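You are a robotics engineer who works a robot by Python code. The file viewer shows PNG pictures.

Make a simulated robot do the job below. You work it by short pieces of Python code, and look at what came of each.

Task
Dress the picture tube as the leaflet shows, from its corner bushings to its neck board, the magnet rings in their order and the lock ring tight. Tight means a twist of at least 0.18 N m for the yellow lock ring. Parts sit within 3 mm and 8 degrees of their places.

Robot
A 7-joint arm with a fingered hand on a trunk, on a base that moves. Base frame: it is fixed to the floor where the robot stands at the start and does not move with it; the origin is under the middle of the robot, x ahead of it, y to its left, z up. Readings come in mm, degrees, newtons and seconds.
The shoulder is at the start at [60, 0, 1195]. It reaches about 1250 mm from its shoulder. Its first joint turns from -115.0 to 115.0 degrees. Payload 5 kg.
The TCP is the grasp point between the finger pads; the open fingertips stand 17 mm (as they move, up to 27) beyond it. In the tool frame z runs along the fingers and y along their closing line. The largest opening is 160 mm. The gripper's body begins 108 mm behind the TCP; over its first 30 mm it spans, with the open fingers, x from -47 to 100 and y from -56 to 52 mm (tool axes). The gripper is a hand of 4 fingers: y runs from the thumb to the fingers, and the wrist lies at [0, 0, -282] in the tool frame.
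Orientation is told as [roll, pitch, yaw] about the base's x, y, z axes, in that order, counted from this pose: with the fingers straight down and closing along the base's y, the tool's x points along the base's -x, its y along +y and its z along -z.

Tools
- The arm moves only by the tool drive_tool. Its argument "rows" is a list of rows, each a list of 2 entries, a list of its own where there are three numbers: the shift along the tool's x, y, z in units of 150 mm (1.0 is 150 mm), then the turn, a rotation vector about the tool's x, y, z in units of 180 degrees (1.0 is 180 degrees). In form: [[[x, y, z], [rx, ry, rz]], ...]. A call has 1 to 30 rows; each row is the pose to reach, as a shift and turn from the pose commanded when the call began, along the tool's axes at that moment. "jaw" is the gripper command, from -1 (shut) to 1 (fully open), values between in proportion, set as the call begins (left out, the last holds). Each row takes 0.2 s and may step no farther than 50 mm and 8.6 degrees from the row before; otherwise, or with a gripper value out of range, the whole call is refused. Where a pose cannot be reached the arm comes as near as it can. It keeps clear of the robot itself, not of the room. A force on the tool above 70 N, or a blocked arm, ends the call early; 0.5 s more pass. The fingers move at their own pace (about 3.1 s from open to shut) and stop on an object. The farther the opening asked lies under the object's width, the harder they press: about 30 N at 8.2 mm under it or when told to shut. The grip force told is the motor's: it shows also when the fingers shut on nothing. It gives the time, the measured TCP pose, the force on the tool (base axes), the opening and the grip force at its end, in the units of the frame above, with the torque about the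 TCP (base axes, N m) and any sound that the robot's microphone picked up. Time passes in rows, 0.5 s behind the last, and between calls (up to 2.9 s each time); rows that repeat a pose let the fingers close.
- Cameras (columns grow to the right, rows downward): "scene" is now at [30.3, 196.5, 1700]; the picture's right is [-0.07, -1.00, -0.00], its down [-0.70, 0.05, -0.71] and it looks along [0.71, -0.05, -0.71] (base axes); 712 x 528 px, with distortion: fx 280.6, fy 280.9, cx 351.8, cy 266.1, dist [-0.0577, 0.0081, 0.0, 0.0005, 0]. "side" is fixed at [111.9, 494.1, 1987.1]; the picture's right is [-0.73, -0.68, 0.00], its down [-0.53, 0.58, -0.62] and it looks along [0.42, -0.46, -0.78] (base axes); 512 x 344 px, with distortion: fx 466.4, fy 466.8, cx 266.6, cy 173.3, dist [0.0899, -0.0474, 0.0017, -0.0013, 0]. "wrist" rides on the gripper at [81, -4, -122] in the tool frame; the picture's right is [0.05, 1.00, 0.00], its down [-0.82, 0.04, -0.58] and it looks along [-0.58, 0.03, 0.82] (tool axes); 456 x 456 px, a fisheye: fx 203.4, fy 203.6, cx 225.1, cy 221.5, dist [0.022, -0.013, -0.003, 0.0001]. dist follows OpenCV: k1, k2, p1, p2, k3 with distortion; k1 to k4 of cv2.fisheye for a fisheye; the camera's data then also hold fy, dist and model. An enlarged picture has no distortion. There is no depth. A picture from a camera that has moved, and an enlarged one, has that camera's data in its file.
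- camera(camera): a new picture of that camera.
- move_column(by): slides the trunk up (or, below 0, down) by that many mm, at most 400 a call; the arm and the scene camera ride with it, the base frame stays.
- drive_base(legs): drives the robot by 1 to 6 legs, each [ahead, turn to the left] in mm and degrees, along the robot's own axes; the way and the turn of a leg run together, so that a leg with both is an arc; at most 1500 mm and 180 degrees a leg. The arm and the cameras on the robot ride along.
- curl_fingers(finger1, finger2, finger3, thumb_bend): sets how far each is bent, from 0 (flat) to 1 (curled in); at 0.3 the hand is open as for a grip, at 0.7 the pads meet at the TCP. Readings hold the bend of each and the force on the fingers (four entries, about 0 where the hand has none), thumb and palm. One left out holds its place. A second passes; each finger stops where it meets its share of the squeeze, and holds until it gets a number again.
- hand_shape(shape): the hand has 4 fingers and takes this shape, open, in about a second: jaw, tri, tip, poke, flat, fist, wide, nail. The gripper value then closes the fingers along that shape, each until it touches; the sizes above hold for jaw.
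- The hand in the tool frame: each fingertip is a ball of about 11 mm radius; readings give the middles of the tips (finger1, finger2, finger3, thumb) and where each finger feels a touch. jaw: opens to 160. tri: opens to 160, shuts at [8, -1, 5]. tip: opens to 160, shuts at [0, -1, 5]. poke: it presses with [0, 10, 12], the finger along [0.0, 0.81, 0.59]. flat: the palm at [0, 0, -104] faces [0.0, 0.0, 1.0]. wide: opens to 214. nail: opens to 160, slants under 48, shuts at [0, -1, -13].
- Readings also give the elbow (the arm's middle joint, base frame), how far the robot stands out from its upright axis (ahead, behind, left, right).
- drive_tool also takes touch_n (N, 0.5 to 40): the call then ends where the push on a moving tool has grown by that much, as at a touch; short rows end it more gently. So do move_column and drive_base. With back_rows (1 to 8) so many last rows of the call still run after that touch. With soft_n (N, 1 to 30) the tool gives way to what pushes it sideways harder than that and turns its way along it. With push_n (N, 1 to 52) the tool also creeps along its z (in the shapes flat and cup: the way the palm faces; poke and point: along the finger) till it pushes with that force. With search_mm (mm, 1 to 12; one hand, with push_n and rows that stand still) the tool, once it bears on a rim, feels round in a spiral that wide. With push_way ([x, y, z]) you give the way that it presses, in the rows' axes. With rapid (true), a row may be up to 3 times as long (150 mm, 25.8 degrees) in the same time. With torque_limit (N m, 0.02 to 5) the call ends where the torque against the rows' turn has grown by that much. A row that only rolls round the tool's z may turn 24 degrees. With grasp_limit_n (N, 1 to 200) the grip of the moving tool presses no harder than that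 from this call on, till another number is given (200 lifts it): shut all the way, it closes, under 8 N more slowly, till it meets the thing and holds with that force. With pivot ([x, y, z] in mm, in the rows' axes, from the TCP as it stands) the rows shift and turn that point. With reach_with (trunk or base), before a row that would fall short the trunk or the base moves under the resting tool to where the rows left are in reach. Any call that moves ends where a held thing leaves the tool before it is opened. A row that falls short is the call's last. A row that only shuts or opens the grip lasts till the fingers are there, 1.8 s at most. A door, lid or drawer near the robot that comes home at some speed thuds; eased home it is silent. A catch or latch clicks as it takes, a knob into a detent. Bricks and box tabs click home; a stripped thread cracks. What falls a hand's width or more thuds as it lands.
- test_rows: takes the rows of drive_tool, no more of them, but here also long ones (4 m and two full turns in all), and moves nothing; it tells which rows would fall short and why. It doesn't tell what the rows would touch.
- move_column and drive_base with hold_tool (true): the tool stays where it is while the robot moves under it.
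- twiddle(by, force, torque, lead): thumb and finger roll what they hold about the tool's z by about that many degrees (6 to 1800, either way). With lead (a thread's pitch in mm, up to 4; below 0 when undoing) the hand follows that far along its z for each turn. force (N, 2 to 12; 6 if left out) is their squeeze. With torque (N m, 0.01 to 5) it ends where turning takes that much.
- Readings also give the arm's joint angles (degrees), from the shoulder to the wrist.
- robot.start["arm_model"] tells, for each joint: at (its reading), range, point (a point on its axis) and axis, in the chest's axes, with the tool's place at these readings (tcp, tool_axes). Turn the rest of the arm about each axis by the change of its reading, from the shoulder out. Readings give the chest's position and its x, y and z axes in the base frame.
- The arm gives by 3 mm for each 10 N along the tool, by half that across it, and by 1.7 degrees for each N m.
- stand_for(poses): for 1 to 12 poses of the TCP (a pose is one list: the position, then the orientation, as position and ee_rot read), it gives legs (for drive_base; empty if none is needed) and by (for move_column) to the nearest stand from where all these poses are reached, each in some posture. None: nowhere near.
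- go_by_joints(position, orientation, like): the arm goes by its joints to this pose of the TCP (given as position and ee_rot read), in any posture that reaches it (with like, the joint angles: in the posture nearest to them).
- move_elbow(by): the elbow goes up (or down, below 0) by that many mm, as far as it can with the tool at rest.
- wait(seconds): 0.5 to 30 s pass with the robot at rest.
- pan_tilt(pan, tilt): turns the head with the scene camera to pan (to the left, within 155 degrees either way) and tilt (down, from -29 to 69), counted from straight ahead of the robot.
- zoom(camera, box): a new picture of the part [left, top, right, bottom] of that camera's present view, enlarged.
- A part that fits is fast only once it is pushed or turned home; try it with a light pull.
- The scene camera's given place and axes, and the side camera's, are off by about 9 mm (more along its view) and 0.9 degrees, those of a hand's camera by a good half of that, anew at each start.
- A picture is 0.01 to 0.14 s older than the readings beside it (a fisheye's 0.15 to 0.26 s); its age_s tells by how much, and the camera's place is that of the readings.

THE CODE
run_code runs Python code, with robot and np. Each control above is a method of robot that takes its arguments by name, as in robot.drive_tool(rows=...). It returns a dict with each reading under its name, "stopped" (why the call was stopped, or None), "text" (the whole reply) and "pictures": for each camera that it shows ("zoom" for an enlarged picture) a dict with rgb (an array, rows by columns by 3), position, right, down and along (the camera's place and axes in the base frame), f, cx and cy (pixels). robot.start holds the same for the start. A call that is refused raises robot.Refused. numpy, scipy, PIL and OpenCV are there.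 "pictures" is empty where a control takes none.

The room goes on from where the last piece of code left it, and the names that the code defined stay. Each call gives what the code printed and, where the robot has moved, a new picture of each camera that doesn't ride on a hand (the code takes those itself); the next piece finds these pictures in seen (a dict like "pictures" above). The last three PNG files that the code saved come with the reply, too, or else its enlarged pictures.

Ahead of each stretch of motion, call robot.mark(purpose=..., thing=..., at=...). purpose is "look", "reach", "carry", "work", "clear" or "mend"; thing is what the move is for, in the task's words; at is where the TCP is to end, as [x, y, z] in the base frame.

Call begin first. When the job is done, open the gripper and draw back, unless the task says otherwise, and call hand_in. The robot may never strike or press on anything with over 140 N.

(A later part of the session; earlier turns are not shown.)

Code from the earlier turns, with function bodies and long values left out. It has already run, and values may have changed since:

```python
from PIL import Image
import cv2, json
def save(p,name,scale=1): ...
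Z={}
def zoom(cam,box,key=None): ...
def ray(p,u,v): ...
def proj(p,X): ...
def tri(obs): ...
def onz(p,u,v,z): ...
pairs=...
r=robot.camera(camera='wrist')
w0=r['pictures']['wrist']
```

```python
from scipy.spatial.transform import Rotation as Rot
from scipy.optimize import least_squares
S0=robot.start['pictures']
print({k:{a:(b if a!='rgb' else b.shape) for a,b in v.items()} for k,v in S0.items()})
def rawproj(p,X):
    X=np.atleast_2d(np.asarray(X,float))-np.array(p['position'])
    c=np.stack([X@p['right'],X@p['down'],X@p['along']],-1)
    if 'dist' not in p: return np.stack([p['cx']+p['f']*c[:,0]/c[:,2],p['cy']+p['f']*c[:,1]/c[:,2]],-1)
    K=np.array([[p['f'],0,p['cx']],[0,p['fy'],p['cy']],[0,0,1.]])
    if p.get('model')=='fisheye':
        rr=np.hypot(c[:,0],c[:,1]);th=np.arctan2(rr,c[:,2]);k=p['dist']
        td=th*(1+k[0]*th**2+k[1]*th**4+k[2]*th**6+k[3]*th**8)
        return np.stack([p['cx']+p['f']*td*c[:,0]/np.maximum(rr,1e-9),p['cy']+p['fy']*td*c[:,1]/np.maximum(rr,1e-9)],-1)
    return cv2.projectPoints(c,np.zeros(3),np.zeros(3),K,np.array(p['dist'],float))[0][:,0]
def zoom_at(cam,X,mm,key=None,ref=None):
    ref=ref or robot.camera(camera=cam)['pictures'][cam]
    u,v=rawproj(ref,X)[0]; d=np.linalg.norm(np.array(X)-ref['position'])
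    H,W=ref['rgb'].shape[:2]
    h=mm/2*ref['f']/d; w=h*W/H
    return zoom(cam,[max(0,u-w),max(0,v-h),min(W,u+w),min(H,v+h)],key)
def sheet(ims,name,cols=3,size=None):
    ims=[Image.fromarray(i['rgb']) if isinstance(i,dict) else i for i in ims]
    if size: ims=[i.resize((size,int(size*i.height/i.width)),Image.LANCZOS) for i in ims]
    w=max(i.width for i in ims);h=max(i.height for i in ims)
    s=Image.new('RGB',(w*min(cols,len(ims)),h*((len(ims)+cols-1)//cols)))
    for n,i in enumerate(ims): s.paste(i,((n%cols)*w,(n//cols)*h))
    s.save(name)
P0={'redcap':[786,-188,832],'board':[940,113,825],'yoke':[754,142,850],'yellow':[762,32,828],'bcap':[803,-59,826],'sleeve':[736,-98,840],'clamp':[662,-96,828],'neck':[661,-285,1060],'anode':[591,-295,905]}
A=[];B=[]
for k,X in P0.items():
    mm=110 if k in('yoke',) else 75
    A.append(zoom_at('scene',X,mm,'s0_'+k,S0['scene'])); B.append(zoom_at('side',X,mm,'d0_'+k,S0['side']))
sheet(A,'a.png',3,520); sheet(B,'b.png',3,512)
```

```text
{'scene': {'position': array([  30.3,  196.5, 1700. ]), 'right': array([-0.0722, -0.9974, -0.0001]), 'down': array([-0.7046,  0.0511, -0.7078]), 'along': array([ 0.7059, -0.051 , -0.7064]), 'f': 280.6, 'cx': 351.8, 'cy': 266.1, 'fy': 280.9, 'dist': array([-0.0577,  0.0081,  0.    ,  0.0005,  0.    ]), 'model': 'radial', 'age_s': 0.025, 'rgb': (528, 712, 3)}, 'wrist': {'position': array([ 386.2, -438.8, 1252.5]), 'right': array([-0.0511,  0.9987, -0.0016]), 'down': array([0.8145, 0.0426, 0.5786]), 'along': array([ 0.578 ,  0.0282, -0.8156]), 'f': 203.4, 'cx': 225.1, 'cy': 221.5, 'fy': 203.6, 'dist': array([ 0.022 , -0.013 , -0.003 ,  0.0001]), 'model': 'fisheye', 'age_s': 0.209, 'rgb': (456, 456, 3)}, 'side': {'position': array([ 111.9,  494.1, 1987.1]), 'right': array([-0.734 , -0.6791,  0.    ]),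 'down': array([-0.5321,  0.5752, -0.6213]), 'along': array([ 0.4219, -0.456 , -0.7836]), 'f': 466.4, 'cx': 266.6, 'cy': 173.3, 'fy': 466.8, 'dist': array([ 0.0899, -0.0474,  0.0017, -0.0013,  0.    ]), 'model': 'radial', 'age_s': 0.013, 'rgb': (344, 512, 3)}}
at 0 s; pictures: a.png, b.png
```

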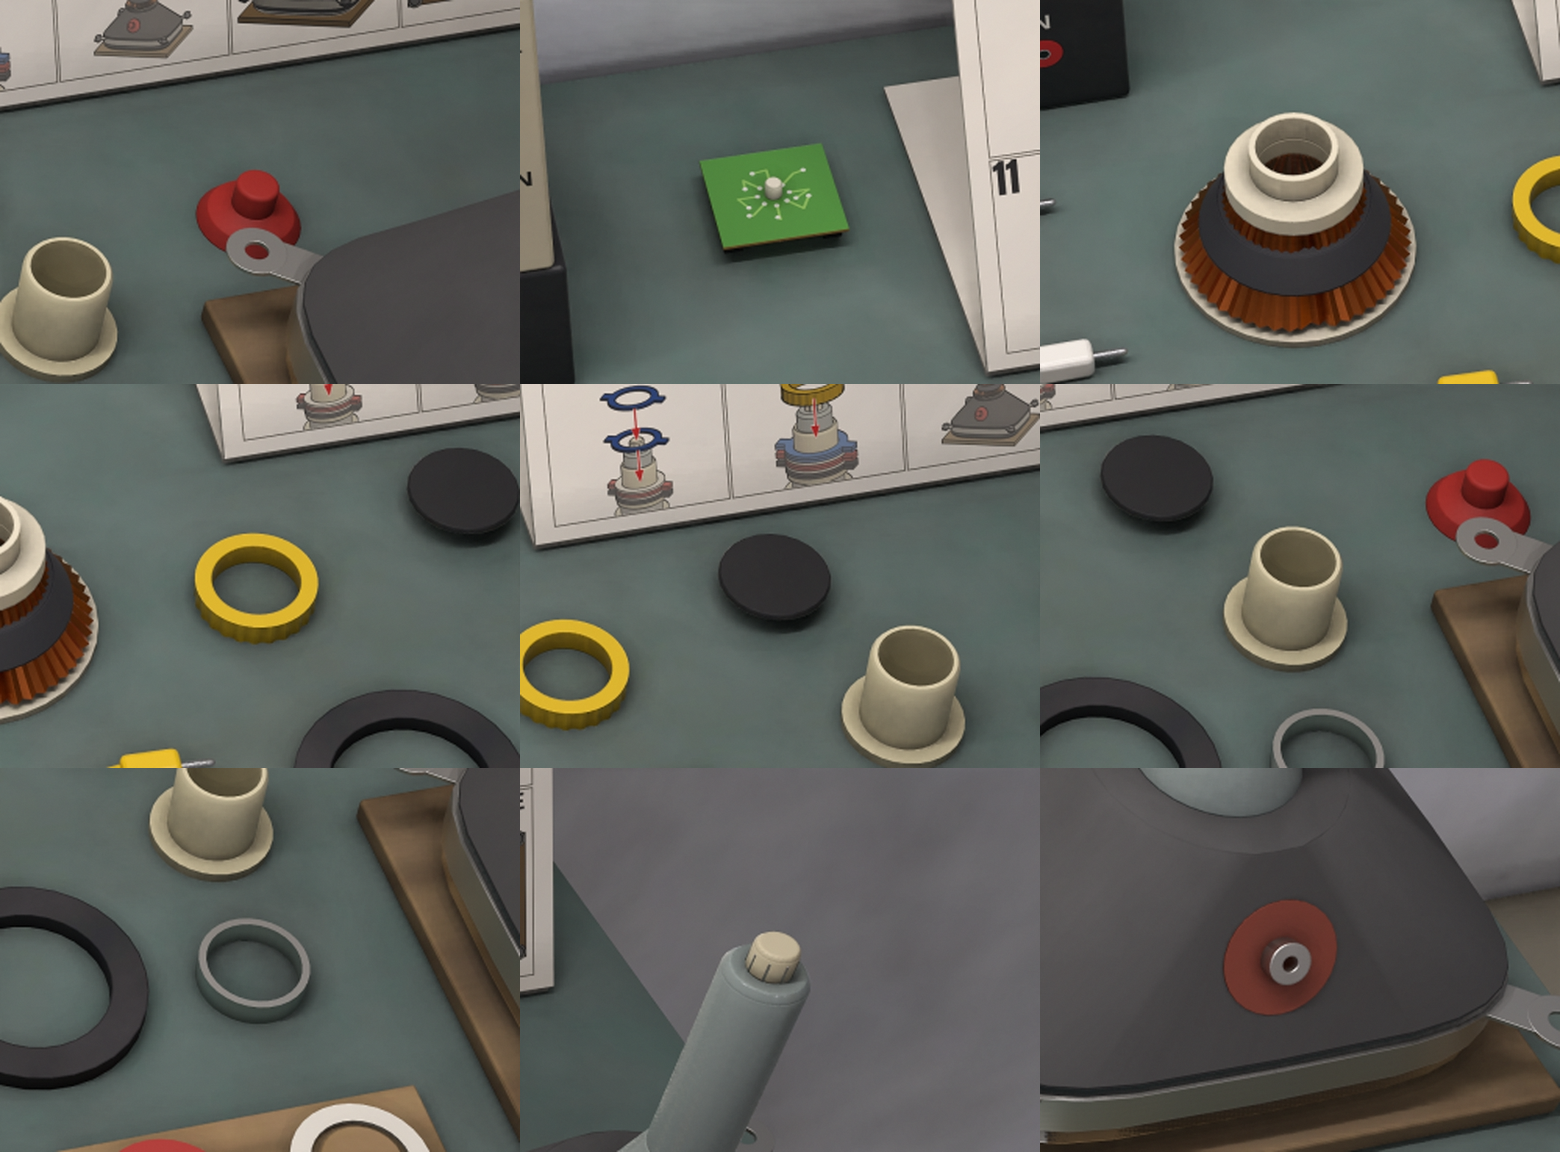

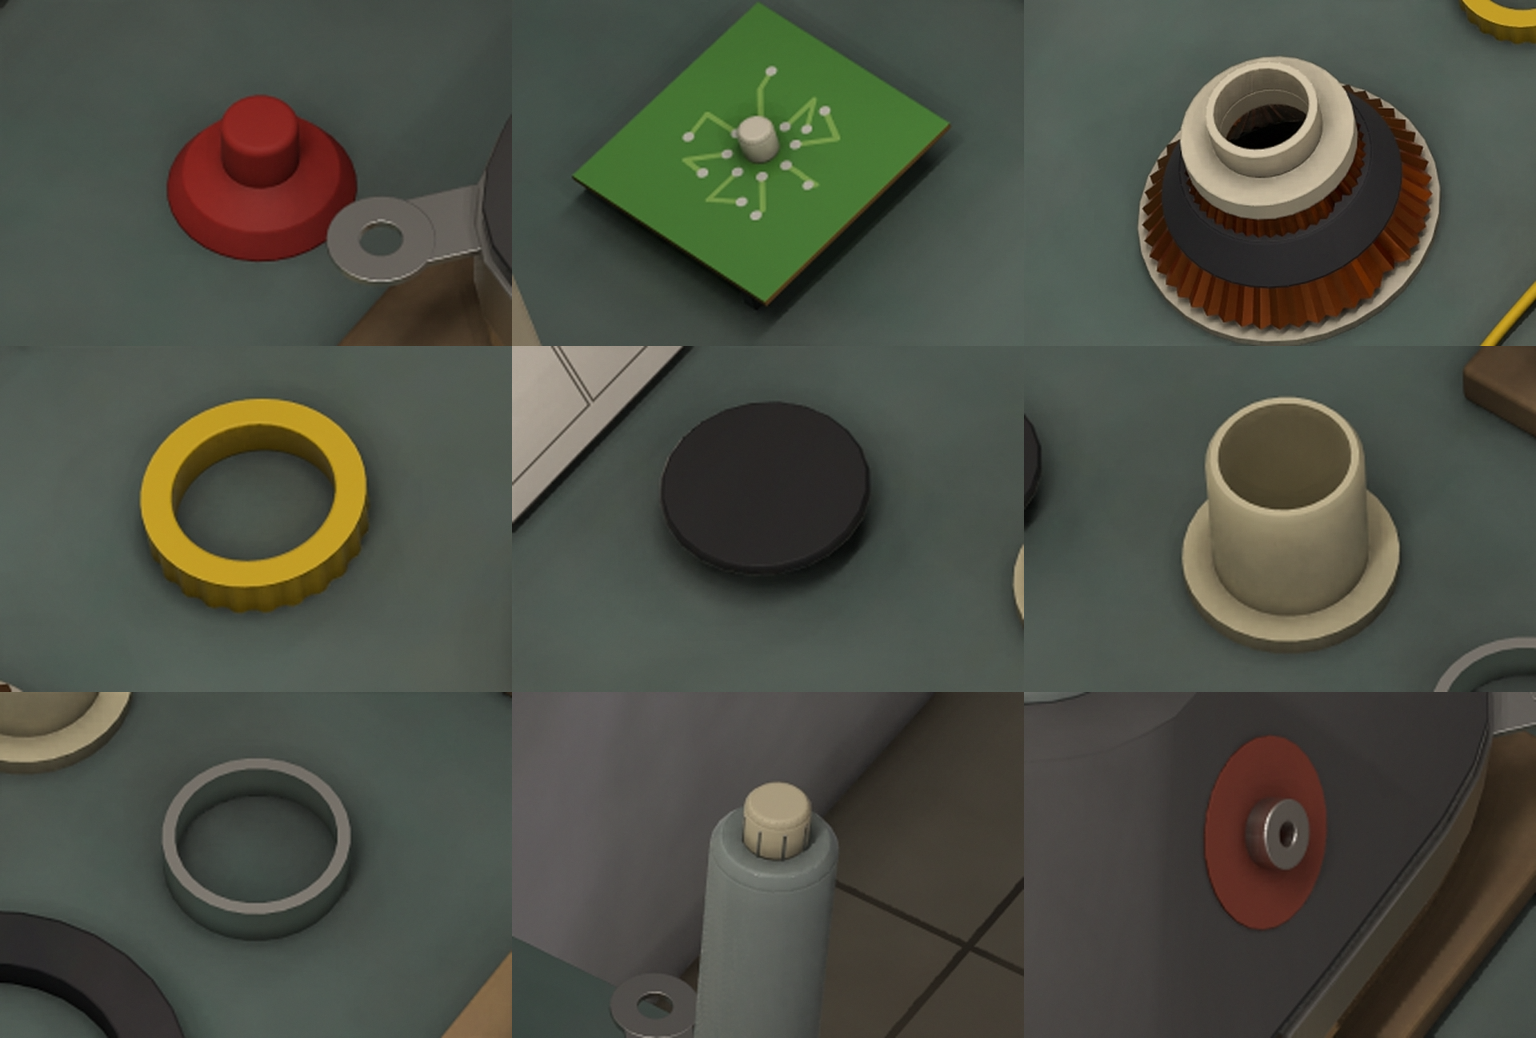

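```python
def corr(p,c):
    """camera with correction c (3 shift mm, 3 rotvec rad) in the camera's own axes"""
    Rm=np.stack([p['right'],p['down'],p['along']],1).astype(float)
    U,_,Vt=np.linalg.svd(Rm);Rm=U@Vt
    q=dict(p); q['position']=np.array(p['position'],float)+Rm@c[:3]
    R2=Rm@Rot.from_rotvec(c[3:]).as_matrix()
    q['right'],q['down'],q['along']=R2[:,0],R2[:,1],R2[:,2]
    return q
camof=lambda k:{'s':'scene','d':'side','w':'wrist'}[k[0]]
OBS={k:list(v) for k,v in pairs.items()}
for k,(key,u,v) in {'earNR':('w_tube',165,410),'earNL':('w_tube',782,357),'earFL':('w_tube',708,734),'earFR':('w_tube',203,769),'anode':('w_tube',490,487),
  'b1':('w_tube',546,165),'b2':('w_tube',421,177),'b3':('w_tube',295,189),'b4':('w_tube',170,201),'redcap':('w_tube',611,783),'tabcorner':('w_tube',25,82),
  'neck top':('w_leaf',501,220),'blue2':('w_rings',157,474),'red2':('w_rings',640,431),'blue1':('w_rings',562,574),'rbNR':('w_rings',79,394),'rbNL':('w_rings',750,333),'rbFR':('w_rings',22,666),'rbFL':('w_rings',584,622)}.items():
    OBS[k].append((key,u/2-0.25,v/2-0.25))
OBS['earFR']=[o for o in OBS['earFR'] if o[0]!='s_tube']
CC={c:np.zeros(6) for c in('scene','side','wrist')}
PT={}
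def bundle(OBS,extra=None,sig=None,verbose=True):
    names=[k for k in OBS if len(OBS[k])>=2]
    x0=np.concatenate([CC['scene'],CC['side'],CC['wrist']]+[PT[k] if k in PT else tri([(Z[a],u,v) for a,u,v in OBS[k]])[0] for k in names])
    keys=sorted({o[0] for k in names for o in OBS[k]})
    def res(x,det=False):
        c={'scene':x[:6],'side':x[6:12],'wrist':x[12:18]}
        P={k:x[18+3*i:21+3*i] for i,k in enumerate(names)}
        cams={a:corr(Z[a],c[camof(a)]) for a in keys}
        r=[];D={}
        for k in names:
            for o in OBS[k]:
                a,u,v=o[:3];q=cams[a]
                s=((P[k]-q['position'])@q['along'])/q['f']
                e=(proj(q,P[k])-[u,v])*s
                D[(k,a)]=e
                r+=list(e/(o[3] if len(o)>3 else 0.6))
        for n,(sp,sr) in {'scene':(6,.6),'side':(6,.6),'wrist':(3.5,.35)}.items():
            r+=list(c[n][:3]/np.array([sp,sp,sp*1.5]))+list(c[n][3:]/np.radians(sr))
        if extra: r+=list(extra(P))
        return (c,P,D) if det else np.array(r)
    s=least_squares(res,x0,loss='soft_l1',f_scale=2,x_scale=np.concatenate([[1,1,1,1e-3,1e-3,1e-3]*3,np.ones(len(x0)-18)]))
    c,P,D=res(s.x,True); CC.update({k:v.copy() for k,v in c.items()}); PT.update({k:v.copy() for k,v in P.items()})
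    if verbose:
        for k in c: print(k,c[k][:3].round(1),np.degrees(c[k][3:]).round(2))
        for k in names: print(k,P[k].round(1),[ (a,round(float(np.linalg.norm(e)),1)) for (kk,a),e in D.items() if kk==k])
    return s
def level(P,groups,s=0.3):
    r=[]
    for g in groups:
        z=np.array([P[k][2] for k in g if k in P]); r+=list((z-z.mean())/s)
    return r
def extra(P):
    r=level(P,[['earFL','earNL','earNR','earFR'],['b1','b2','b3','b4'],['blue1','blue2','red2'],['rbFL','rbFR','rbNL','rbNR']])
    m=np.mean([P[k] for k in['earFL','earNL','earNR','earFR']],0)
    r+=list((m-P['neck top'])[:2]/0.3)
    r+=list((P['earFL']+P['earNR']-P['earFR']-P['earNL'])[:2]/0.3)
    return r
s=bundle(OBS,extra)
```

```text
scene [12.9  4.8  0.9] [-0.08 -0.6   0.2 ]
side [-3.2  1.7 -3.8] [-0.45 -0.34  0.21]
wrist [ 1.6  1.5 -0.6] [-0.15 -0.02  0.43]
neck top [ 685.1 -304.8 1030.2] [('s_tube', 0.8), ('d_tube', 0.2), ('w_leaf', 0.1)]
earFL [ 759.5 -181.8  816.2] [('s_tube', 0.2), ('d_tube', 0.8), ('w_tube', 0.2)]
earNL [ 580.5 -206.1  816.1] [('s_tube', 0.6), ('d_tube', 0.5), ('w_tube', 0.6)]
earNR [ 610.7 -428.2  816.2] [('s_tube', 1.1), ('d_tube', 0.5), ('w_tube', 0.3)]
earFR [ 789.7 -403.7  816. ] [('d_tube', 1.4), ('w_tube', 0.3)]
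anode [ 613.7 -315.   858.8] [('s_tube', 0.2), ('d_tube', 0.3), ('w_tube', 0.2)]
b1 [ 523.9 -297.1  787.6] [('s_tube', 0.6), ('d_tube', 0.3), ('w_tube', 0.5)]
b2 [ 529.5 -341.   787.6] [('s_tube', 0.4), ('d_tube', 0.4), ('w_tube', 0.3)]
b3 [ 535.7 -385.4  787.6] [('s_tube', 0.5), ('d_tube', 0.7), ('w_tube', 0.2)]
b4 [ 541.7 -430.   787.7] [('s_tube', 0.5), ('d_tube', 0.3), ('w_tube', 0.6)]
redcap [ 817.8 -203.1  787.2] [('s_tube', 0.8), ('d_tube', 0.2), ('w_tube', 0.5)]
board [976.1 113.2 785.2] [('s_parts', 0.6), ('d_parts', 0.7)]
yoke [784.3 142.  834.5] [('s_parts', 0.3), ('d_parts', 0.3)]
yellow [793.4  26.7 778.8] [('s_parts', 0.5), ('d_parts', 0.5)]
bcap [835.3 -67.4 779.6] [('s_parts', 0.2), ('d_parts', 0.2)]
sleeve [ 765.9 -109.2  804.8] [('s_parts', 0.6), ('d_parts', 0.7)]
rubber [691.4 -21.2 772. ] [('s_parts', 0.2), ('d_parts', 0.2)]
clamp [ 690.1 -108.8  776.3] [('s_parts', 0.0), ('d_parts', 0.0)]
blue1 [562.7  94.3 784.2] [('s_rings', 0.5), ('d_rings', 0.6), ('w_rings', 0.7)]
white1 [ 592.3 -124.7  783.5] [('s_rings', 0.5), ('d_rings', 0.5)]
red2 [492.   84.4 784.2] [('s_rings', 0.1), ('d_rings', 0.4), ('w_rings', 0.5)]
blue2 [ 521.3 -133.7  784.3] [('s_rings', 0.7), ('d_rings', 0.3), ('w_rings', 0.2)]
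rbFL [592.7 138.1 770.8] [('s_rings', 0.5), ('d_rings', 0.2), ('w_rings', 0.5)]
rbNL [449.6 118.2 770.7] [('s_rings', 0.3), ('d_rings', 0.7), ('w_rings', 0.8)]
rbNR [ 489.9 -176.4  770.6] [('s_rings', 0.5), ('d_rings', 0.4), ('w_rings', 0.4)]
rbFR [ 632.3 -156.4  770.8] [('s_rings', 0.2), ('d_rings', 0.1), ('w_rings', 0.3)]
tabcorner [ 508.5 -482.6  769.5] [('s_tube', 1.3), ('d_tube', 2.3), ('w_tube', 0.4)]
leaflet [871.4  27.7 766.2] [('s_parts', 0.2), ('d_parts', 0.2)]
at 0 s; pictures: none, as the robot has not moved
```

```python
from scipy.ndimage import map_coordinates, gaussian_filter
def cam(key): return corr(Z[key],CC[camof(key)])
def basis(n):
    n=np.array(n,float);n/=np.linalg.norm(n)
    a=np.array([1.,0,0]) if abs(n[0])<0.95 else np.array([0,1.,0])
    a=a-n*(a@n);a/=np.linalg.norm(a);return a,np.cross(n,a),n
def circ(C,r,n=(0,0,1),t=None):
    a,b,n=basis(n); t=np.linspace(0,2*np.pi,120,endpoint=False) if t is None else np.asarray(t)
    return np.array(C)+r*(np.outer(np.cos(t),a)+np.outer(np.sin(t),b))
def edges(q,C,r,n=(0,0,1),w=1.5,arc=None,N=90,thr=4,sm=0.8):
    """edge points (px) near the circle; w: search half width in mm; arc: (centre,halfwidth) deg, 0 = toward the camera"""
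    a,b,n=basis(n); v=q['position']-np.array(C); t0=np.arctan2(v@b,v@a)
    t=t0+(np.linspace(0,2*np.pi,N,endpoint=False) if arc is None else np.radians(arc[0]+np.linspace(-arc[1],arc[1],N)))
    P=proj(q,circ(C,r,n,t)); T=proj(q,circ(C,r,n,t+1e-3))-P; T/=np.linalg.norm(T,axis=1)[:,None]; Nn=np.stack([T[:,1],-T[:,0]],1)
    ppm=q['f']/((np.array(C)-q['position'])@q['along']); k=max(w*ppm,1.5); s=np.arange(-k-1,k+1.01,0.25)
    img=gaussian_filter(q['rgb'].astype(float),(sm,sm,0)); H,W=img.shape[:2]
    G=P[:,None,:]+s[None,:,None]*Nn[:,None,:]
    V=np.stack([map_coordinates(img[...,c],[G[...,1],G[...,0]],order=3,mode='nearest') for c in range(3)],-1)
    g=np.linalg.norm(np.gradient(V,0.25,axis=1),axis=-1); out=[]
    for i in range(len(t)):
        j=int(np.argmax(g[i,2:-2]))+2
        if g[i,j]<thr*0.25 or j<=2 or j>=len(s)-3: continue
        d=g[i,j-1]-2*g[i,j]+g[i,j+1]; o=0.5*(g[i,j-1]-g[i,j+1])/d if d<0 else 0
        e=P[i]+(s[j]+0.25*o)*Nn[i]
        if 2<e[0]<W-3 and 2<e[1]<H-3: out.append(e)
    return np.array(out).reshape(-1,2)
def rays(q,E):
    d=q['along']+np.outer((E[:,0]-q['cx'])/q['f'],q['right'])+np.outer((E[:,1]-q['cy'])/q['f'],q['down'])
    return d/np.linalg.norm(d,axis=1)[:,None]
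def cres(q,E,C,r,n=(0,0,1)):
    n=np.array(n,float);n/=np.linalg.norm(n); d=rays(q,E)
    X=q['position']+d*(((np.array(C)-q['position'])@n)/(d@n))[:,None]
    v=X-C; rr=np.linalg.norm(v,axis=1); u=v/rr[:,None]
    tt=np.cross(n,u); m=np.cross(d,tt); m/=np.linalg.norm(m,axis=1)[:,None]
    return (rr-r)*np.abs((m*u).sum(1))
def fitc(q,C,rs,n=(0,0,1),ws=(2,1,0.6),fixr=False):
    """concentric rims rs=[(r,dz,arc)], centre free in the plane; one picture"""
    a,b,n=basis(n);C=np.array(C,float);rs=[list(x)+[0,None][len(x)-1:] for x in rs]
    for w in ws:
        Es=[edges(q,C+n*dz,r,n,w,arc) for r,dz,arc in rs]
        def f(x): return np.concatenate([cres(q,E,C+a*x[0]+b*x[1]+n*rs[i][1],rs[i][0]+(0 if fixr else x[2+i]),n) for i,E in enumerate(Es)]+[x[2:]*0.05])
        s=least_squares(f,np.zeros(2+len(rs)),loss='cauchy',f_scale=0.2)
        C=C+a*s.x[0]+b*s.x[1]
        if not fixr:
            for i in range(len(rs)): rs[i][0]+=s.x[2+i]
    return C,[x[0] for x in rs],float(np.median(np.abs(s.fun))),Es
from PIL import ImageDraw
def over(q,curves=(),pts=(),X=None,half=None,size=500):
    H,W=q['rgb'].shape[:2]
    if X is None: x0,y0,x1,y1=0,0,W,H
    else:
        u,v=proj(q,X);h=half*q['f']/((np.array(X)-q['position'])@q['along']);x0,y0,x1,y1=int(u-h),int(v-h),int(u-h)+int(2*h)+1,int(v-h)+int(2*h)+1
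    sc=size/(x1-x0)
    im=Image.fromarray(q['rgb']).crop((x0,y0,x1,y1)).resize((size,int(round((y1-y0)*sc))),Image.BICUBIC); d=ImageDraw.Draw(im)
    cols=['cyan','magenta','lime','orange','white','yellow']
    for i,c in enumerate(curves):
        P=(proj(q,c)+0.5-[x0,y0])*sc
        for a in np.atleast_2d(P): d.ellipse([a[0]-.7,a[1]-.7,a[0]+.7,a[1]+.7],fill=cols[i%6])
    for E in pts:
        for a in (np.atleast_2d(E)+0.5-[x0,y0])*sc: d.point(list(a),fill='red')
    return im
ims=[]
G={'yellow':[(24.5,),(17.5,)],'clamp':[(20.5,),(18,)],'sleeve':[(17,),(14.7,)],'bcap':[(23,)],'yoke':[(17.5,),(15,)]}
for k,rs in G.items():
    for c in 'sd':
        q=cam(c+'0_'+k); C,r,e,Es=fitc(q,PT[k],rs,ws=(1.3,1,0.6)); print(k,c,C.round(1),np.round(r,2),round(e,2))
        ims.append(over(q,[circ(C,x) for x in r],[],C,36,380))
for c in 'sd':
    q=cam(c+'_parts'); C,r,e,Es=fitc(q,PT['rubber'],[(42,),(29,)]); print('rubber',c,C.round(1),np.round(r,2),round(e,2))
    ims.append(over(q,[circ(C,x) for x in r],[],C,50,380))
sheet(ims,'a.png',4)
```

```text
yellow s [792.8  26.1 778.8] [25.29 18.38] 0.03
yellow d [793.5  27.1 778.8] [25.28 18.39] 0.03
clamp s [ 690.3 -108.4  776.3] [21.34 18.42] 0.03
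clamp d [ 689.9 -108.   776.3] [21.37 18.46] 0.03
sleeve s [ 765.2 -109.   804.8] [16.75 14.98] 0.03
sleeve d [ 765.2 -109.5  804.8] [15.84 15.84] 0.14
bcap s [835.8 -68.  779.6] [23.23] 0.08
bcap d [835.8 -67.6 779.6] [23.16] 0.1
yoke s [782.8 142.1 834.5] [17.81 15.03] 0.06
yoke d [783.9 143.6 834.5] [17.72 15.09] 0.1
rubber s [689.1 -20.1 772. ] [46.37 28.88] 0.33
rubber d [688.4 -18.  772. ] [45.96 30.82] 0.17
at 0 s; pictures: a.png
```

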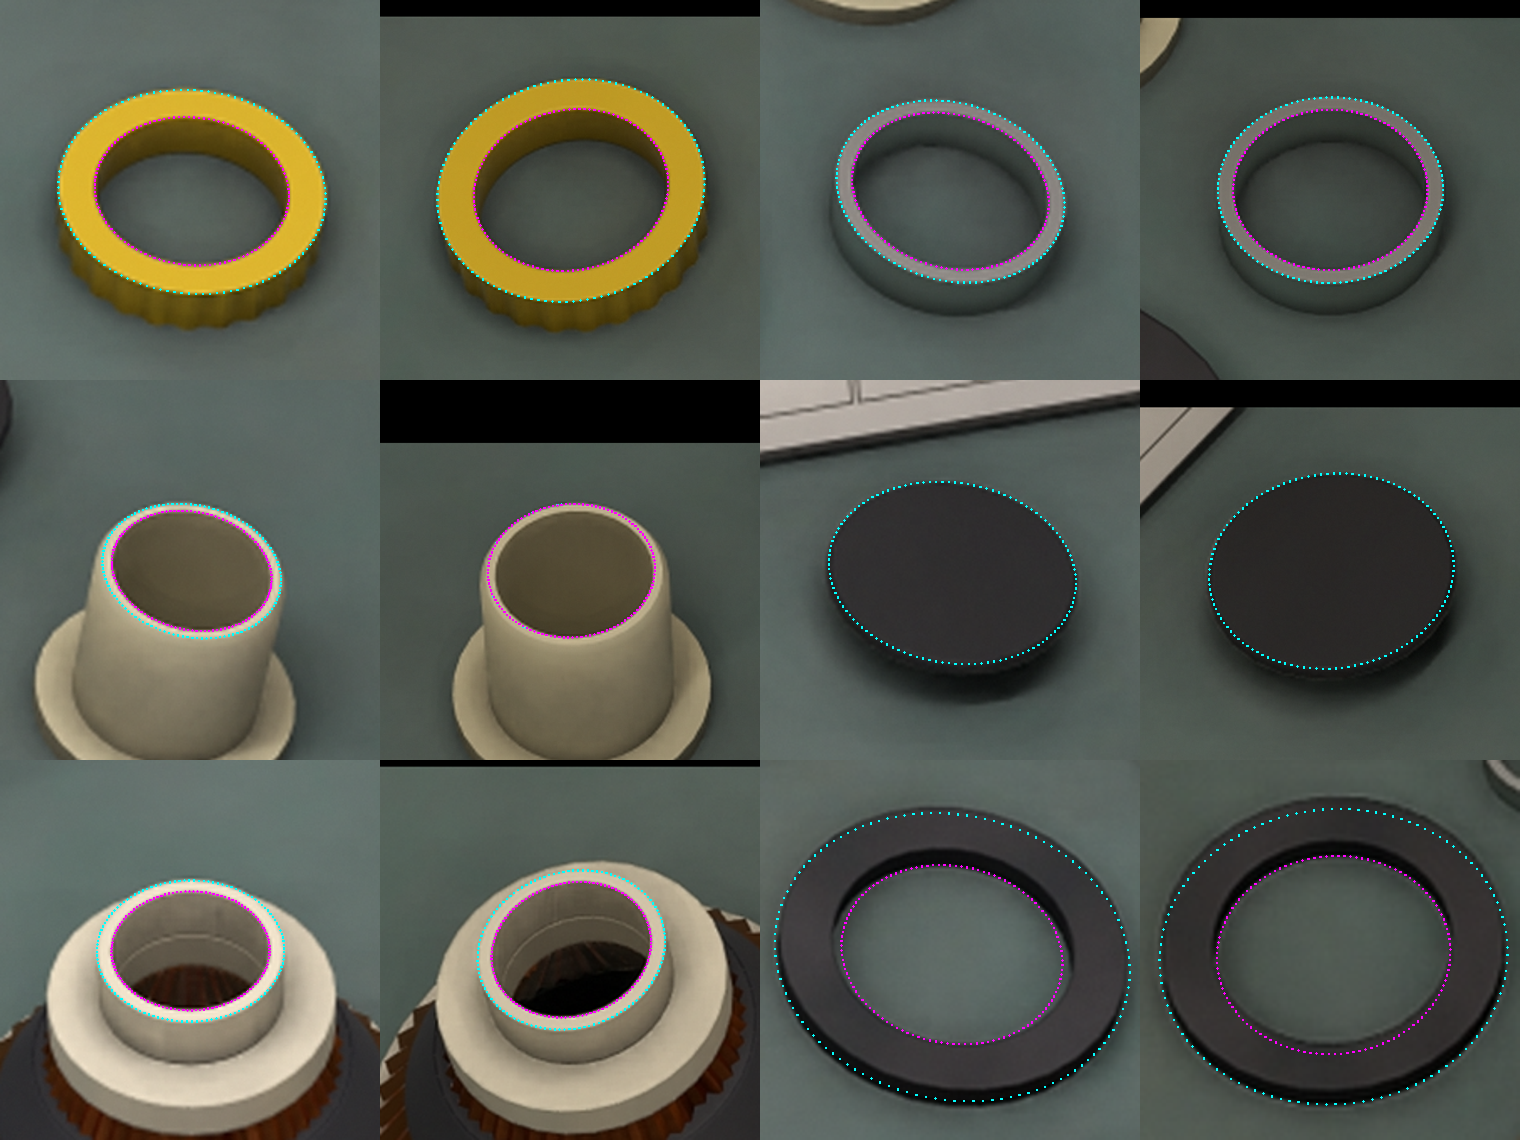

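```python
ax=PT['earNL']-PT['earNR']; print(np.degrees(np.arctan2(ax[1],ax[0])))
d1=(PT['blue2']-PT['red2'])/3
PT['white2']=PT['red2']+d1; PT['black2']=PT['red2']+2*d1; PT['black1']=PT['blue1']+d1; PT['red1']=PT['blue1']+2*d1
RINGS=['blue1','black1','red1','white1','red2','white2','black2','blue2']
EARS=['earFL','earNL','earNR','earFR']; BU=['b1','b2','b3','b4']
for k in RINGS+EARS+BU+['rubber']:
    zoom_at('side',PT[k]+[-30,15,50],130 if k=='rubber' else 100,'d0_'+k,S0['side']) if False else None
ref={c:corr(S0[c],CC[c]) for c in S0}
for k in RINGS+EARS+BU+['rubber']:
    zoom_at('side',PT[k],130 if k=='rubber' else 90,'d0_'+k,ref['side'])
for k in EARS+BU+['rubber']:
    zoom_at('scene',PT[k],130,'s0_'+k,ref['scene'])
for k in EARS+BU+['anode','neck top','blue2','black2','white2','red2','blue1','redcap']:
    zoom_at('wrist',PT[k],150,'w0_'+k,ref['wrist'])
for k in RINGS: Z['s0_'+k]=Z['s_rings']
for c in 'sd': Z[c+'0_neck top']=Z[c+'0_neck']
spec={'yellow':[(25.3,),(18.4,)],'clamp':[(21.35,),(18.45,)],'sleeve':[(15,)],'bcap':[(23.2,0,(180,80))],'yoke':[(17.8,),(15.05,)],'rubber':[(45,0,(180,80)),(32,0,(0,80))]}
for k in RINGS: spec[k]=[(26.5,0,(180,60)),(18.4,0,(0,70)),(18.4,0,(180,70))]
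for k in EARS: spec[k]=[(12,0,(180,80)),(4.7,0,(0,70))]
for k in BU: spec[k]=[(8.3,0,(180,85))]
ims=[];FIT={}
for k in RINGS[::3]+EARS+BU[::3]+['rubber']:
    for c in 'sdw':
        if c+'0_'+k not in Z: continue
        q=cam(c+'0_'+k)
        try: C,r,e,Es=fitc(q,PT[k],spec[k],ws=(1.3,1,0.6))
        except Exception as ex: print(k,c,ex); continue
        print(k,c,C.round(1),np.round(r,2),round(e,2))
        ims.append(over(q,[circ(C,x) for x in r],[],C,r[0]*1.5,260))
sheet(ims,'a.png',6)
```

```text
97.75681841052034
blue1 s [562.9  94.2 784.2] [25.68 18.24 18.37] 0.05
blue1 d [562.9  95.  784.2] [25.82 18.39 18.45] 0.02
blue1 w [563.4  94.3 784.2] [25.99 18.02 18.52] 0.04
white1 s [ 593.2 -124.6  783.5] [25.86 18.32 18.3 ] 0.03
white1 d [ 592.8 -124.4  783.5] [25.78 18.44 18.39] 0.02
black2 s [511.1 -60.7 784.3] [26.42 16.86 19.17] 0.11
black2 d [511.4 -60.2 784.3] [26.1  17.19 18.72] 0.07
black2 w [512.2 -61.5 784.3] [26.15 17.55 18.76] 0.05
earFL s [ 759.8 -181.9  816.2] [11.73  4.85] 0.03
earFL d [ 759.5 -181.4  816.2] [11.72  4.94] 0.05
earFL w [ 760.3 -181.6  816.2] [11.88  4.76] 0.02
earNL s [ 580.1 -205.9  816.1] [11.85  4.52] 0.06
earNL d [ 580.1 -205.5  816.1] [11.83  4.69] 0.06
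earNL w [ 580.8 -206.2  816.1] [11.59  4.97] 0.02
earNR s [ 610.9 -428.8  816.2] [11.76  4.86] 0.03
earNR d [ 610.3 -428.5  816.2] [11.77  4.94] 0.03
earNR w [ 611.3 -428.6  816.2] [11.58  4.91] 0.06
earFR s [ 789.7 -404.8  816. ] [11.93  4.18] 0.11
earFR d [ 789.7 -404.6  816. ] [11.76  4.97] 0.05
earFR w [ 790.8 -404.   816. ] [11.83  4.79] 0.02
b1 s [ 524.3 -297.6  787.6] [8.4] 0.04
b1 d [ 523.6 -297.3  787.6] [8.41] 0.02
b1 w [ 524.4 -296.7  787.6] [8.33] 0.04
b4 s [ 542.4 -430.8  787.7] [8.35] 0.07
b4 d [ 541.6 -430.5  787.7] [8.38] 0.03
b4 w [ 542.6 -429.7  787.7] [8.31] 0.05
rubber s [691.7 -21.2 772. ] [45.74 31.52] 0.06
rubber d [691.2 -20.9 772. ] [45.76 31.49] 0.04
at 0 s; pictures: a.png
```

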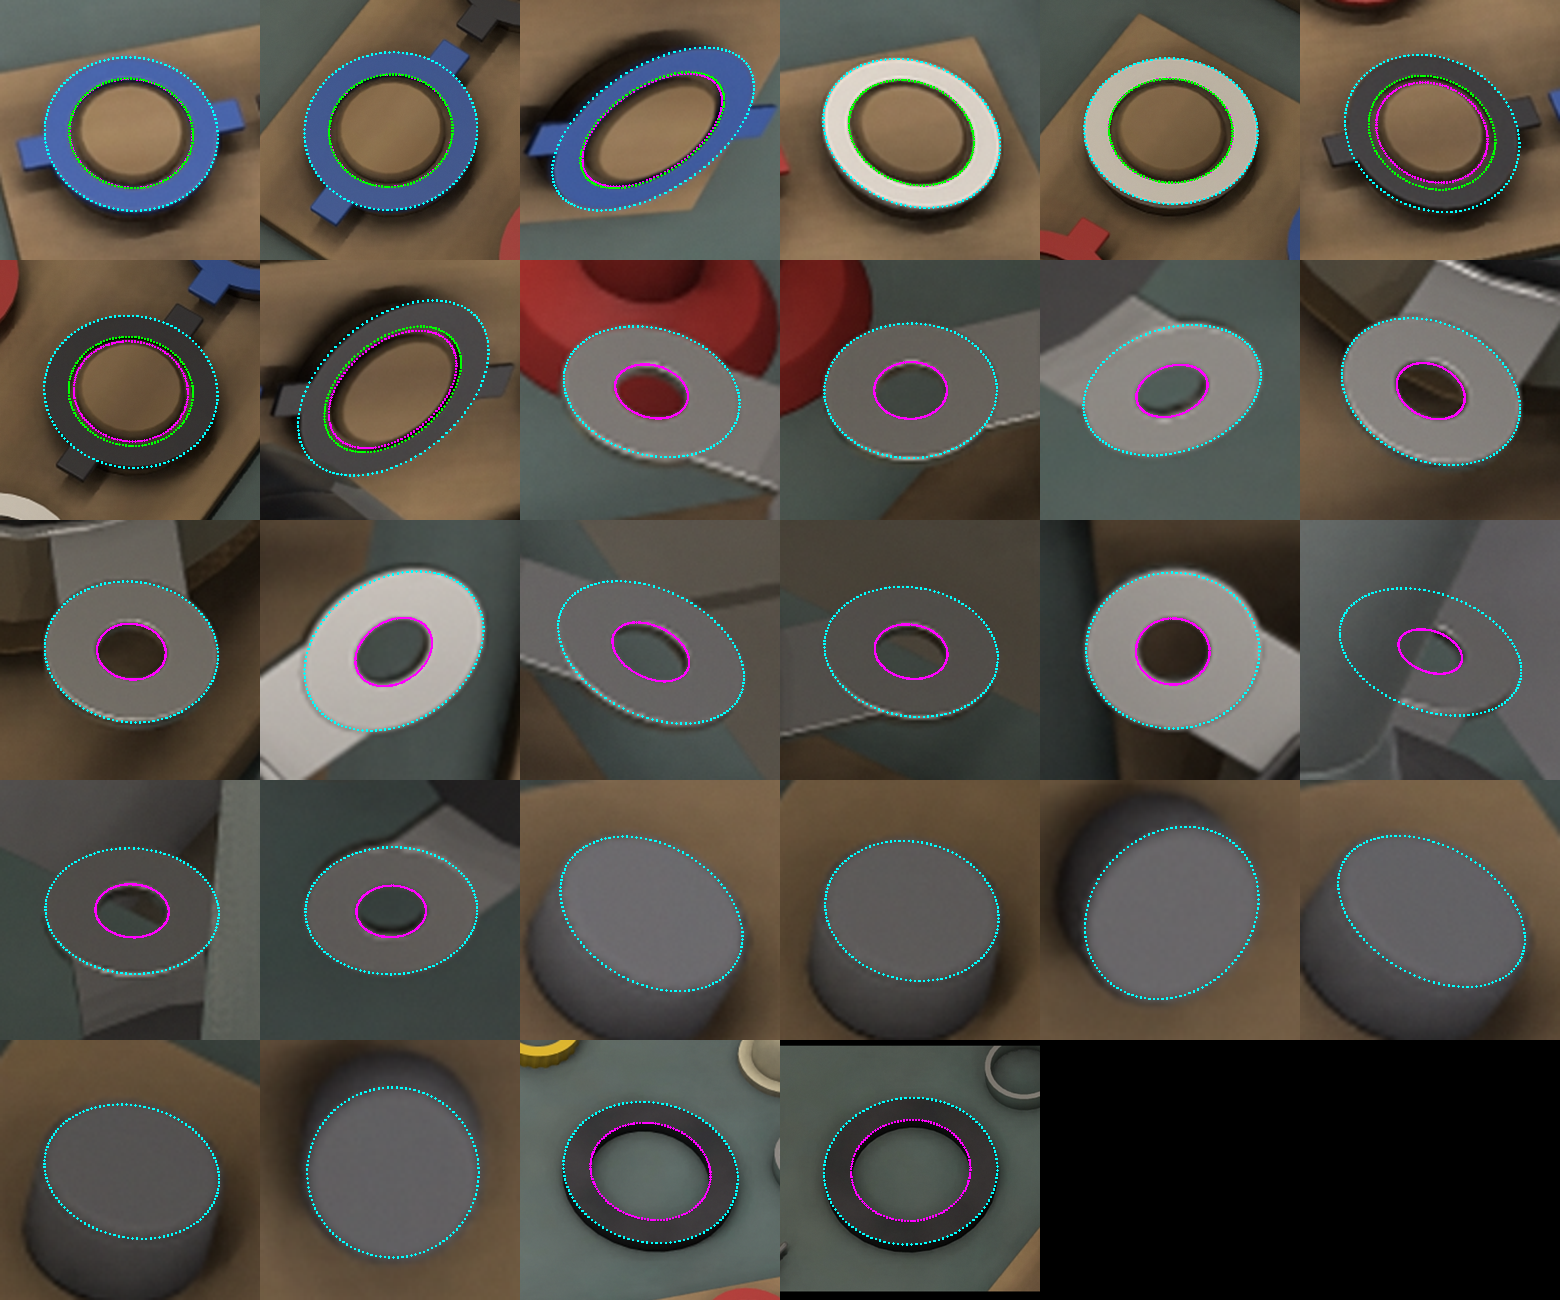

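```python
for k in RINGS: spec[k]=[(25.8,0,(180,60)),(18.4,0,(180,70))] if 'black' in k else [(25.8,0,(180,60)),(18.4,0,(0,70)),(18.4,0,(180,70))]
for k in EARS: spec[k]=[(11.8,0,(180,80)),(4.9,0,(0,70))]
for k in BU: spec[k]=[(8.38,0,(180,85))]
spec['rubber']=[(45.75,0,(180,80)),(31.5,0,(0,80))]
spec['neck top']=[(7,0,(180,85))]
OB2={}
def addobs(k,key,C0=None,n=(0,0,1),fixr=True,ws=(1.3,1,0.6),sig=0.2,sp=None,O=None):
    q=cam(key); C,r,e,Es=fitc(q,PT[k] if C0 is None else C0,sp or spec[k],n,ws,fixr)
    u,v=proj(q,C); O=OB2 if O is None else O
    O.setdefault(k,[]); O[k]=[o for o in O[k] if o[0]!=key]+[(key,u,v,sig)]
    return C,r,e,over(q,[circ(C+np.array(n)*(s[1] if len(s)>1 else 0),x,n) for x,s in zip(r,sp or spec[k])],[],C,max(r)*1.5,195)
ims=[]
for k in spec:
    for c in 'sdw':
        if c+'0_'+k not in Z or (k,c)==('earFR','s'): continue
        C,r,e,im=addobs(k,c+'0_'+k,fixr=k!='neck top'); ims.append(im)
        if k=='neck top' or e>0.1: print(k,c,C,r,e)
sheet(ims,'a.png',8)
for k in ['rbFL','rbNL','rbNR','rbFR','anode','redcap','board','leaflet']: OB2[k]=[o+(0.8,) for o in OBS[k]]
def extra(P):
    r=level(P,[EARS,BU,[k for k in RINGS if 'white' not in k],['white1','white2'],['rbFL','rbFR','rbNL','rbNR']],0.15)
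    m=np.mean([P[k] for k in EARS],0)
    r+=list((m-P['neck top'])[:2]/0.2)
    r+=list((P['earFL']+P['earNR']-P['earFR']-P['earNL'])[:2]/0.2)
    return r
s=bundle(OB2,extra)
```

```text
sleeve d [ 765.7113 -110.0984  804.7627] [15] 0.3475848723882709
black2 s [511.7878 -61.0847 784.2666] [25.8, 18.4] 0.13125332222697209
neck top s [ 686.212  -305.5698 1030.2029] [np.float64(6.698114044907189)] 0.05615808549818626
neck top d [ 685.6621 -305.2518 1030.2029] [np.float64(6.85456167894798)] 0.05353744712398404
neck top w [ 686.355  -304.268  1030.2029] [np.float64(6.844762194737969)] 0.0662900888558963
scene [11.5  4.6 -0.2] [-0.14 -0.65  0.29]
side [-2.3  0.8 -6.1] [-0.56 -0.43  0.23]
wrist [1.6 1.4 0.8] [ 0.06 -0.04  0.48]
yellow [796.8  27.5 772. ] [('s0_yellow', 0.0), ('d0_yellow', 0.0)]
clamp [ 691.1 -106.9  772.4] [('s0_clamp', 0.0), ('d0_clamp', 0.0)]
sleeve [ 765.7 -107.6  802.4] [('s0_sleeve', 0.5), ('d0_sleeve', 0.8)]
bcap [838.1 -66.7 774.9] [('s0_bcap', 0.0), ('d0_bcap', 0.0)]
yoke [787.8 144.2 827.1] [('s0_yoke', 0.1), ('d0_yoke', 0.1)]
rubber [691.9 -19.2 769.2] [('s0_rubber', 0.0), ('d0_rubber', 0.0)]
blue1 [563.6  96.5 780.4] [('s0_blue1', 0.1), ('d0_blue1', 0.0), ('w0_blue1', 0.0)]
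black1 [573.5  23.4 780.4] [('s0_black1', 0.1), ('d0_black1', 0.1)]
red1 [583.4 -49.8 780.4] [('s0_red1', 0.1), ('d0_red1', 0.1)]
white1 [ 593.3 -123.   780.4] [('s0_white1', 0.0), ('d0_white1', 0.0)]
red2 [492.4  86.9 780.4] [('s0_red2', 0.0), ('d0_red2', 0.0), ('w0_red2', 0.0)]
white2 [502.3  13.8 780.4] [('s0_white2', 0.1), ('d0_white2', 0.0), ('w0_white2', 0.0)]
black2 [512.2 -59.5 780.4] [('s0_black2', 0.0), ('d0_black2', 0.1), ('w0_black2', 0.1)]
blue2 [ 522.1 -132.7  780.4] [('s0_blue2', 0.1), ('d0_blue2', 0.1), ('w0_blue2', 0.0)]
earFL [ 761.1 -180.9  812. ] [('s0_earFL', 0.1), ('d0_earFL', 0.1), ('w0_earFL', 0.0)]
earNL [ 581.1 -205.3  812. ] [('s0_earNL', 0.0), ('d0_earNL', 0.0), ('w0_earNL', 0.1)]
earNR [ 611.3 -428.6  812. ] [('s0_earNR', 0.1), ('d0_earNR', 0.1), ('w0_earNR', 0.1)]
earFR [ 791.3 -404.2  812. ] [('d0_earFR', 0.0), ('w0_earFR', 0.0)]
b1 [ 523.9 -296.4  784.4] [('s0_b1', 0.1), ('d0_b1', 0.0), ('w0_b1', 0.1)]
b2 [ 529.9 -340.9  784.4] [('s0_b2', 0.0), ('d0_b2', 0.1), ('w0_b2', 0.1)]
b3 [ 535.9 -385.4  784.4] [('s0_b3', 0.0), ('d0_b3', 0.1), ('w0_b3', 0.0)]
b4 [ 542.  -429.8  784.4] [('s0_b4', 0.1), ('d0_b4', 0.0), ('w0_b4', 0.1)]
neck top [ 686.2 -304.6 1028. ] [('s0_neck top', 0.0), ('d0_neck top', 0.1), ('w0_neck top', 0.1)]
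rbFL [593.2 140.2 767.3] [('s_rings', 0.1), ('d_rings', 0.1), ('w_rings', 0.2)]
rbNL [449.6 120.4 767.3] [('s_rings', 0.5), ('d_rings', 1.0), ('w_rings', 0.6)]
rbNR [ 489.8 -175.3  767.2] [('s_rings', 0.7), ('d_rings', 0.6), ('w_rings', 0.7)]
rbFR [ 632.8 -155.2  767.2] [('s_rings', 0.2), ('d_rings', 0.2), ('w_rings', 0.2)]
anode [ 614.3 -314.6  855. ] [('s_tube', 0.2), ('d_tube', 0.1), ('w_tube', 0.0)]
redcap [ 819.5 -202.4  782.6] [('s_tube', 0.9), ('d_tube', 0.2), ('w_tube', 1.0)]
board [978.3 115.3 781.5] [('s_parts', 0.7), ('d_parts', 0.8)]
leaflet [873.1  29.5 762.5] [('s_parts', 0.1), ('d_parts', 0.1)]
at 0 s; pictures: a.png
```

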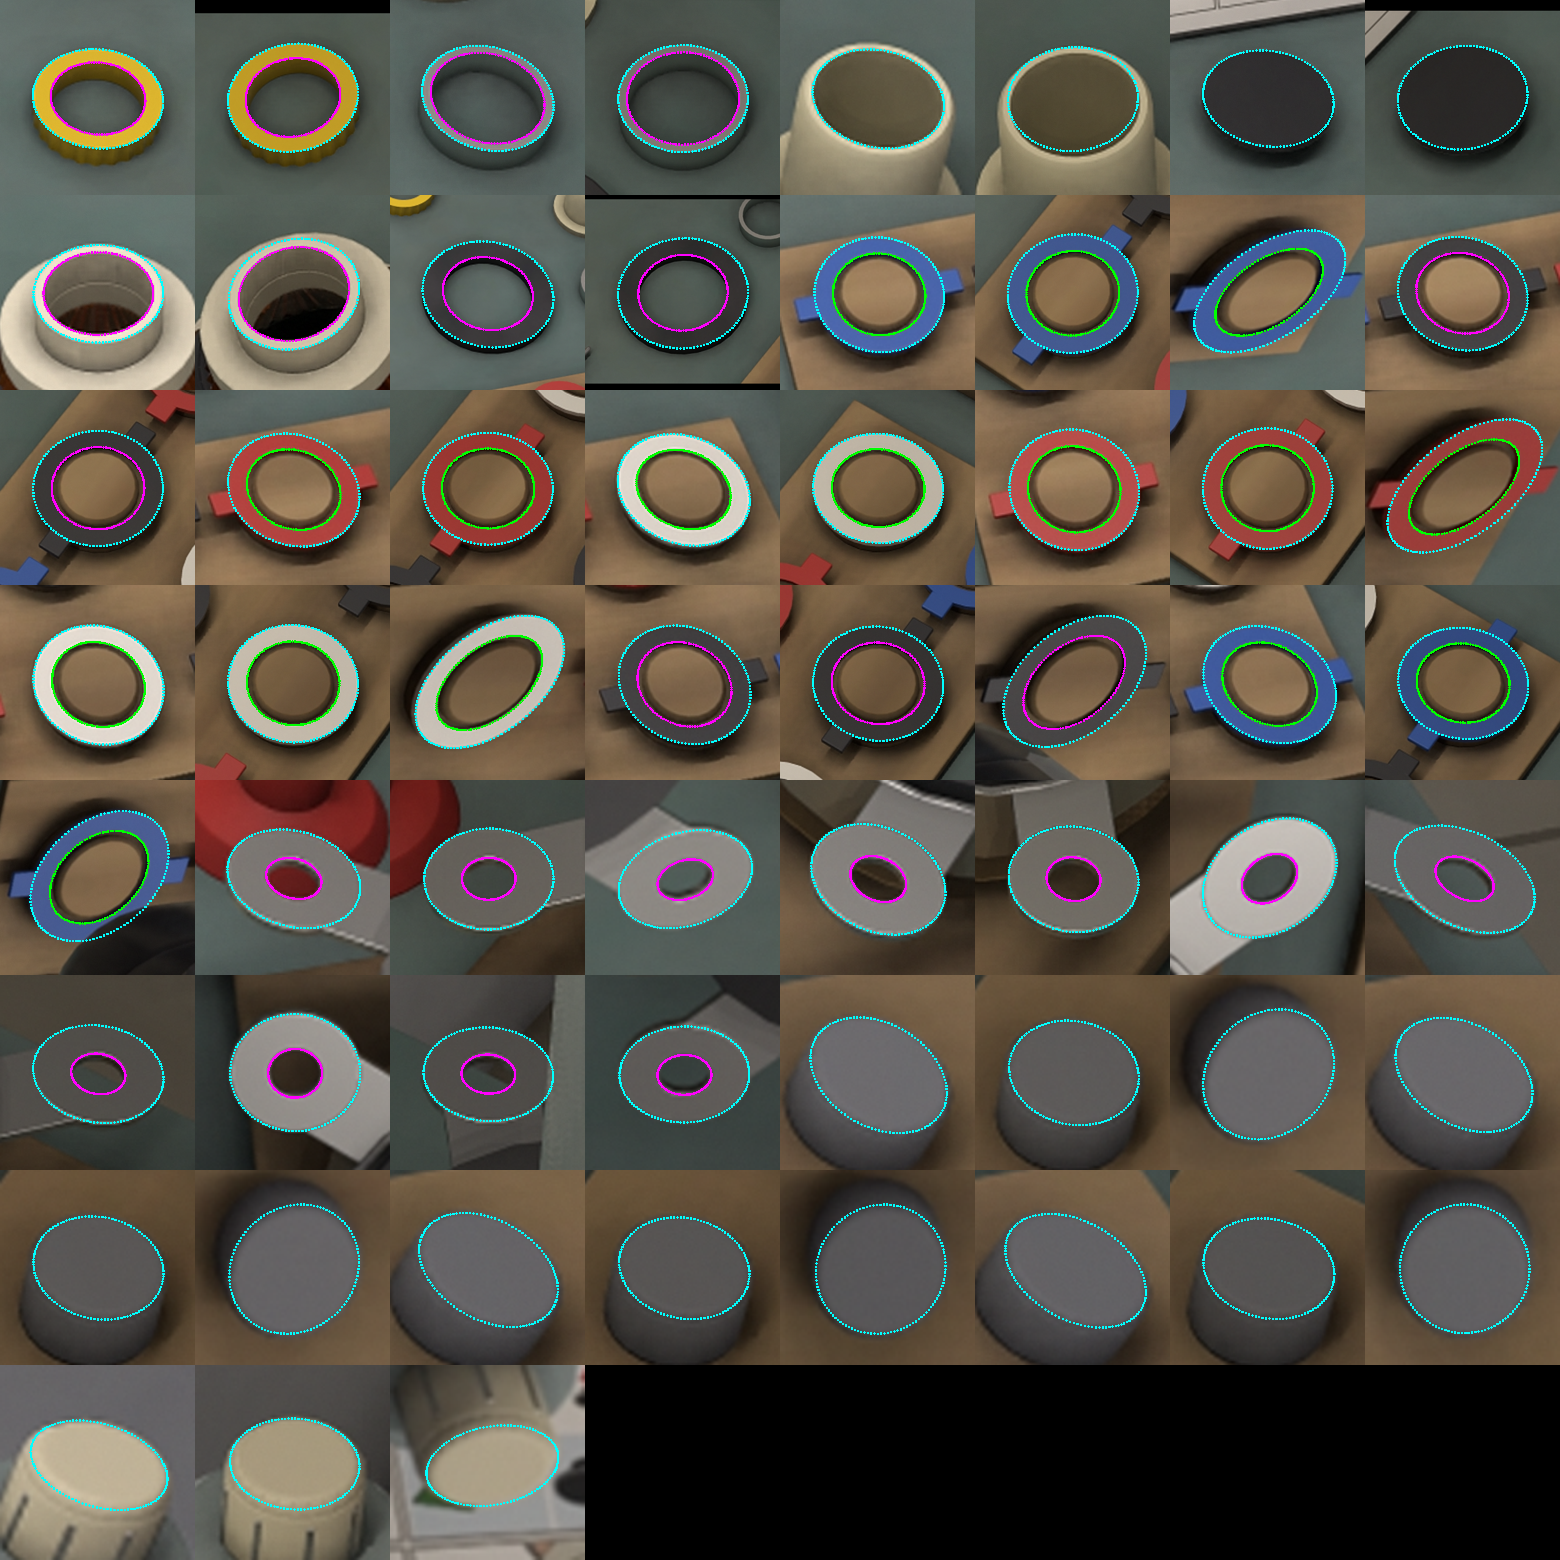

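```python
addobs('sleeve','d0_sleeve',C0=onz(cam('d0_sleeve'),260,110,802.4),ws=(0.8,0.6))
s=bundle(OB2,extra,verbose=False); print(PT['sleeve'])
def fitzr(keys,xy,z,r,arc=None,ws=(2,1,0.6),fixr=False):
    for w in ws:
        Es=[(cam(k),edges(cam(k),[*xy[:2],z],r,w=w,arc=arc)) for k in keys]
        s=least_squares(lambda x:np.concatenate([cres(q,E,np.array([*xy[:2],x[0]]),r if fixr else x[1]) for q,E in Es]+[[(x[1]-r)*0.05]]),[z,r],loss='cauchy',f_scale=0.2)
        z=s.x[0]; r=r if fixr else s.x[1]
    return z,r
ims=[]
todo={'yoke':[(817,27.5,None),(809,27.5,(0,75)),(765,47,(0,80)),(762,47,(0,70))],
'sleeve':[(766,24.5,(0,100)),(762,24.5,(0,70)),(766,18,(0,75))],
'yellow':[(762,18.4,(180,60))],'clamp':[(762,18.4,(180,60))],'rubber':[(762,31.5,(180,60))],
'b1':[(774,8.8,(0,70))],'white1':[(777.4,25.8,(0,60))],'blue1':[(777.4,25.8,(0,50))],'bcap':[(772,24,(0,70))]}
for k,L in todo.items():
    keys=['s0_'+k,'d0_'+k]; out=[fitzr(keys,PT[k],z,r,arc,ws=(1.2,0.8,0.6)) for z,r,arc in L]; print(k,PT[k].round(1),np.round(out,1).tolist())
    for a in keys: ims.append(over(cam(a),[circ([*PT[k][:2],z],r) for z,r in out],[],[*PT[k][:2],(PT[k][2]+762)/2],max(r for z,r in out)*1.5,310))
sheet(ims,'a.png',5)
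zoom_at('side',[686,-305,930],230,'d0_funnel',corr(S0['side'],CC['side']))
N=PT['neck top']
ims=[]
for a in ['s_tube','d0_funnel']:
    ims.append(over(cam(a),[circ([*N[:2],z],r) for z,r in [(1016,14.5),(935,14.5),(895,31),(892,45)]],[],[*N[:2],950],125,780))
sheet(ims,'b.png',2)
```

```text
[ 764.5282 -106.6375  803.0501]
yoke [788.2 144.5 826.4] [[813.4, 28.0], [813.2, 27.9], [765.3, 46.9], [758.8, 45.6]]
sleeve [ 764.5 -106.6  803.1] [[766.1, 24.9], [761.2, 25.0], [766.2, 18.0]]
yellow [797.2  27.7 771.3] [[760.0, 18.7]]
clamp [ 691.5 -106.8  771.7] [[760.6, 18.6]]
rubber [692.3 -19.  768.4] [[760.5, 31.7]]
b1 [ 524.1 -296.4  783.8] [[773.6, 9.0]]
white1 [ 593.5 -122.9  779.8] [[779.5, 25.9]]
blue1 [563.8  96.8 779.8] [[779.3, 25.8]]
bcap [838.6 -66.6 774.1] [[771.0, 23.4]]
at 0 s; pictures: a.png, b.png
```

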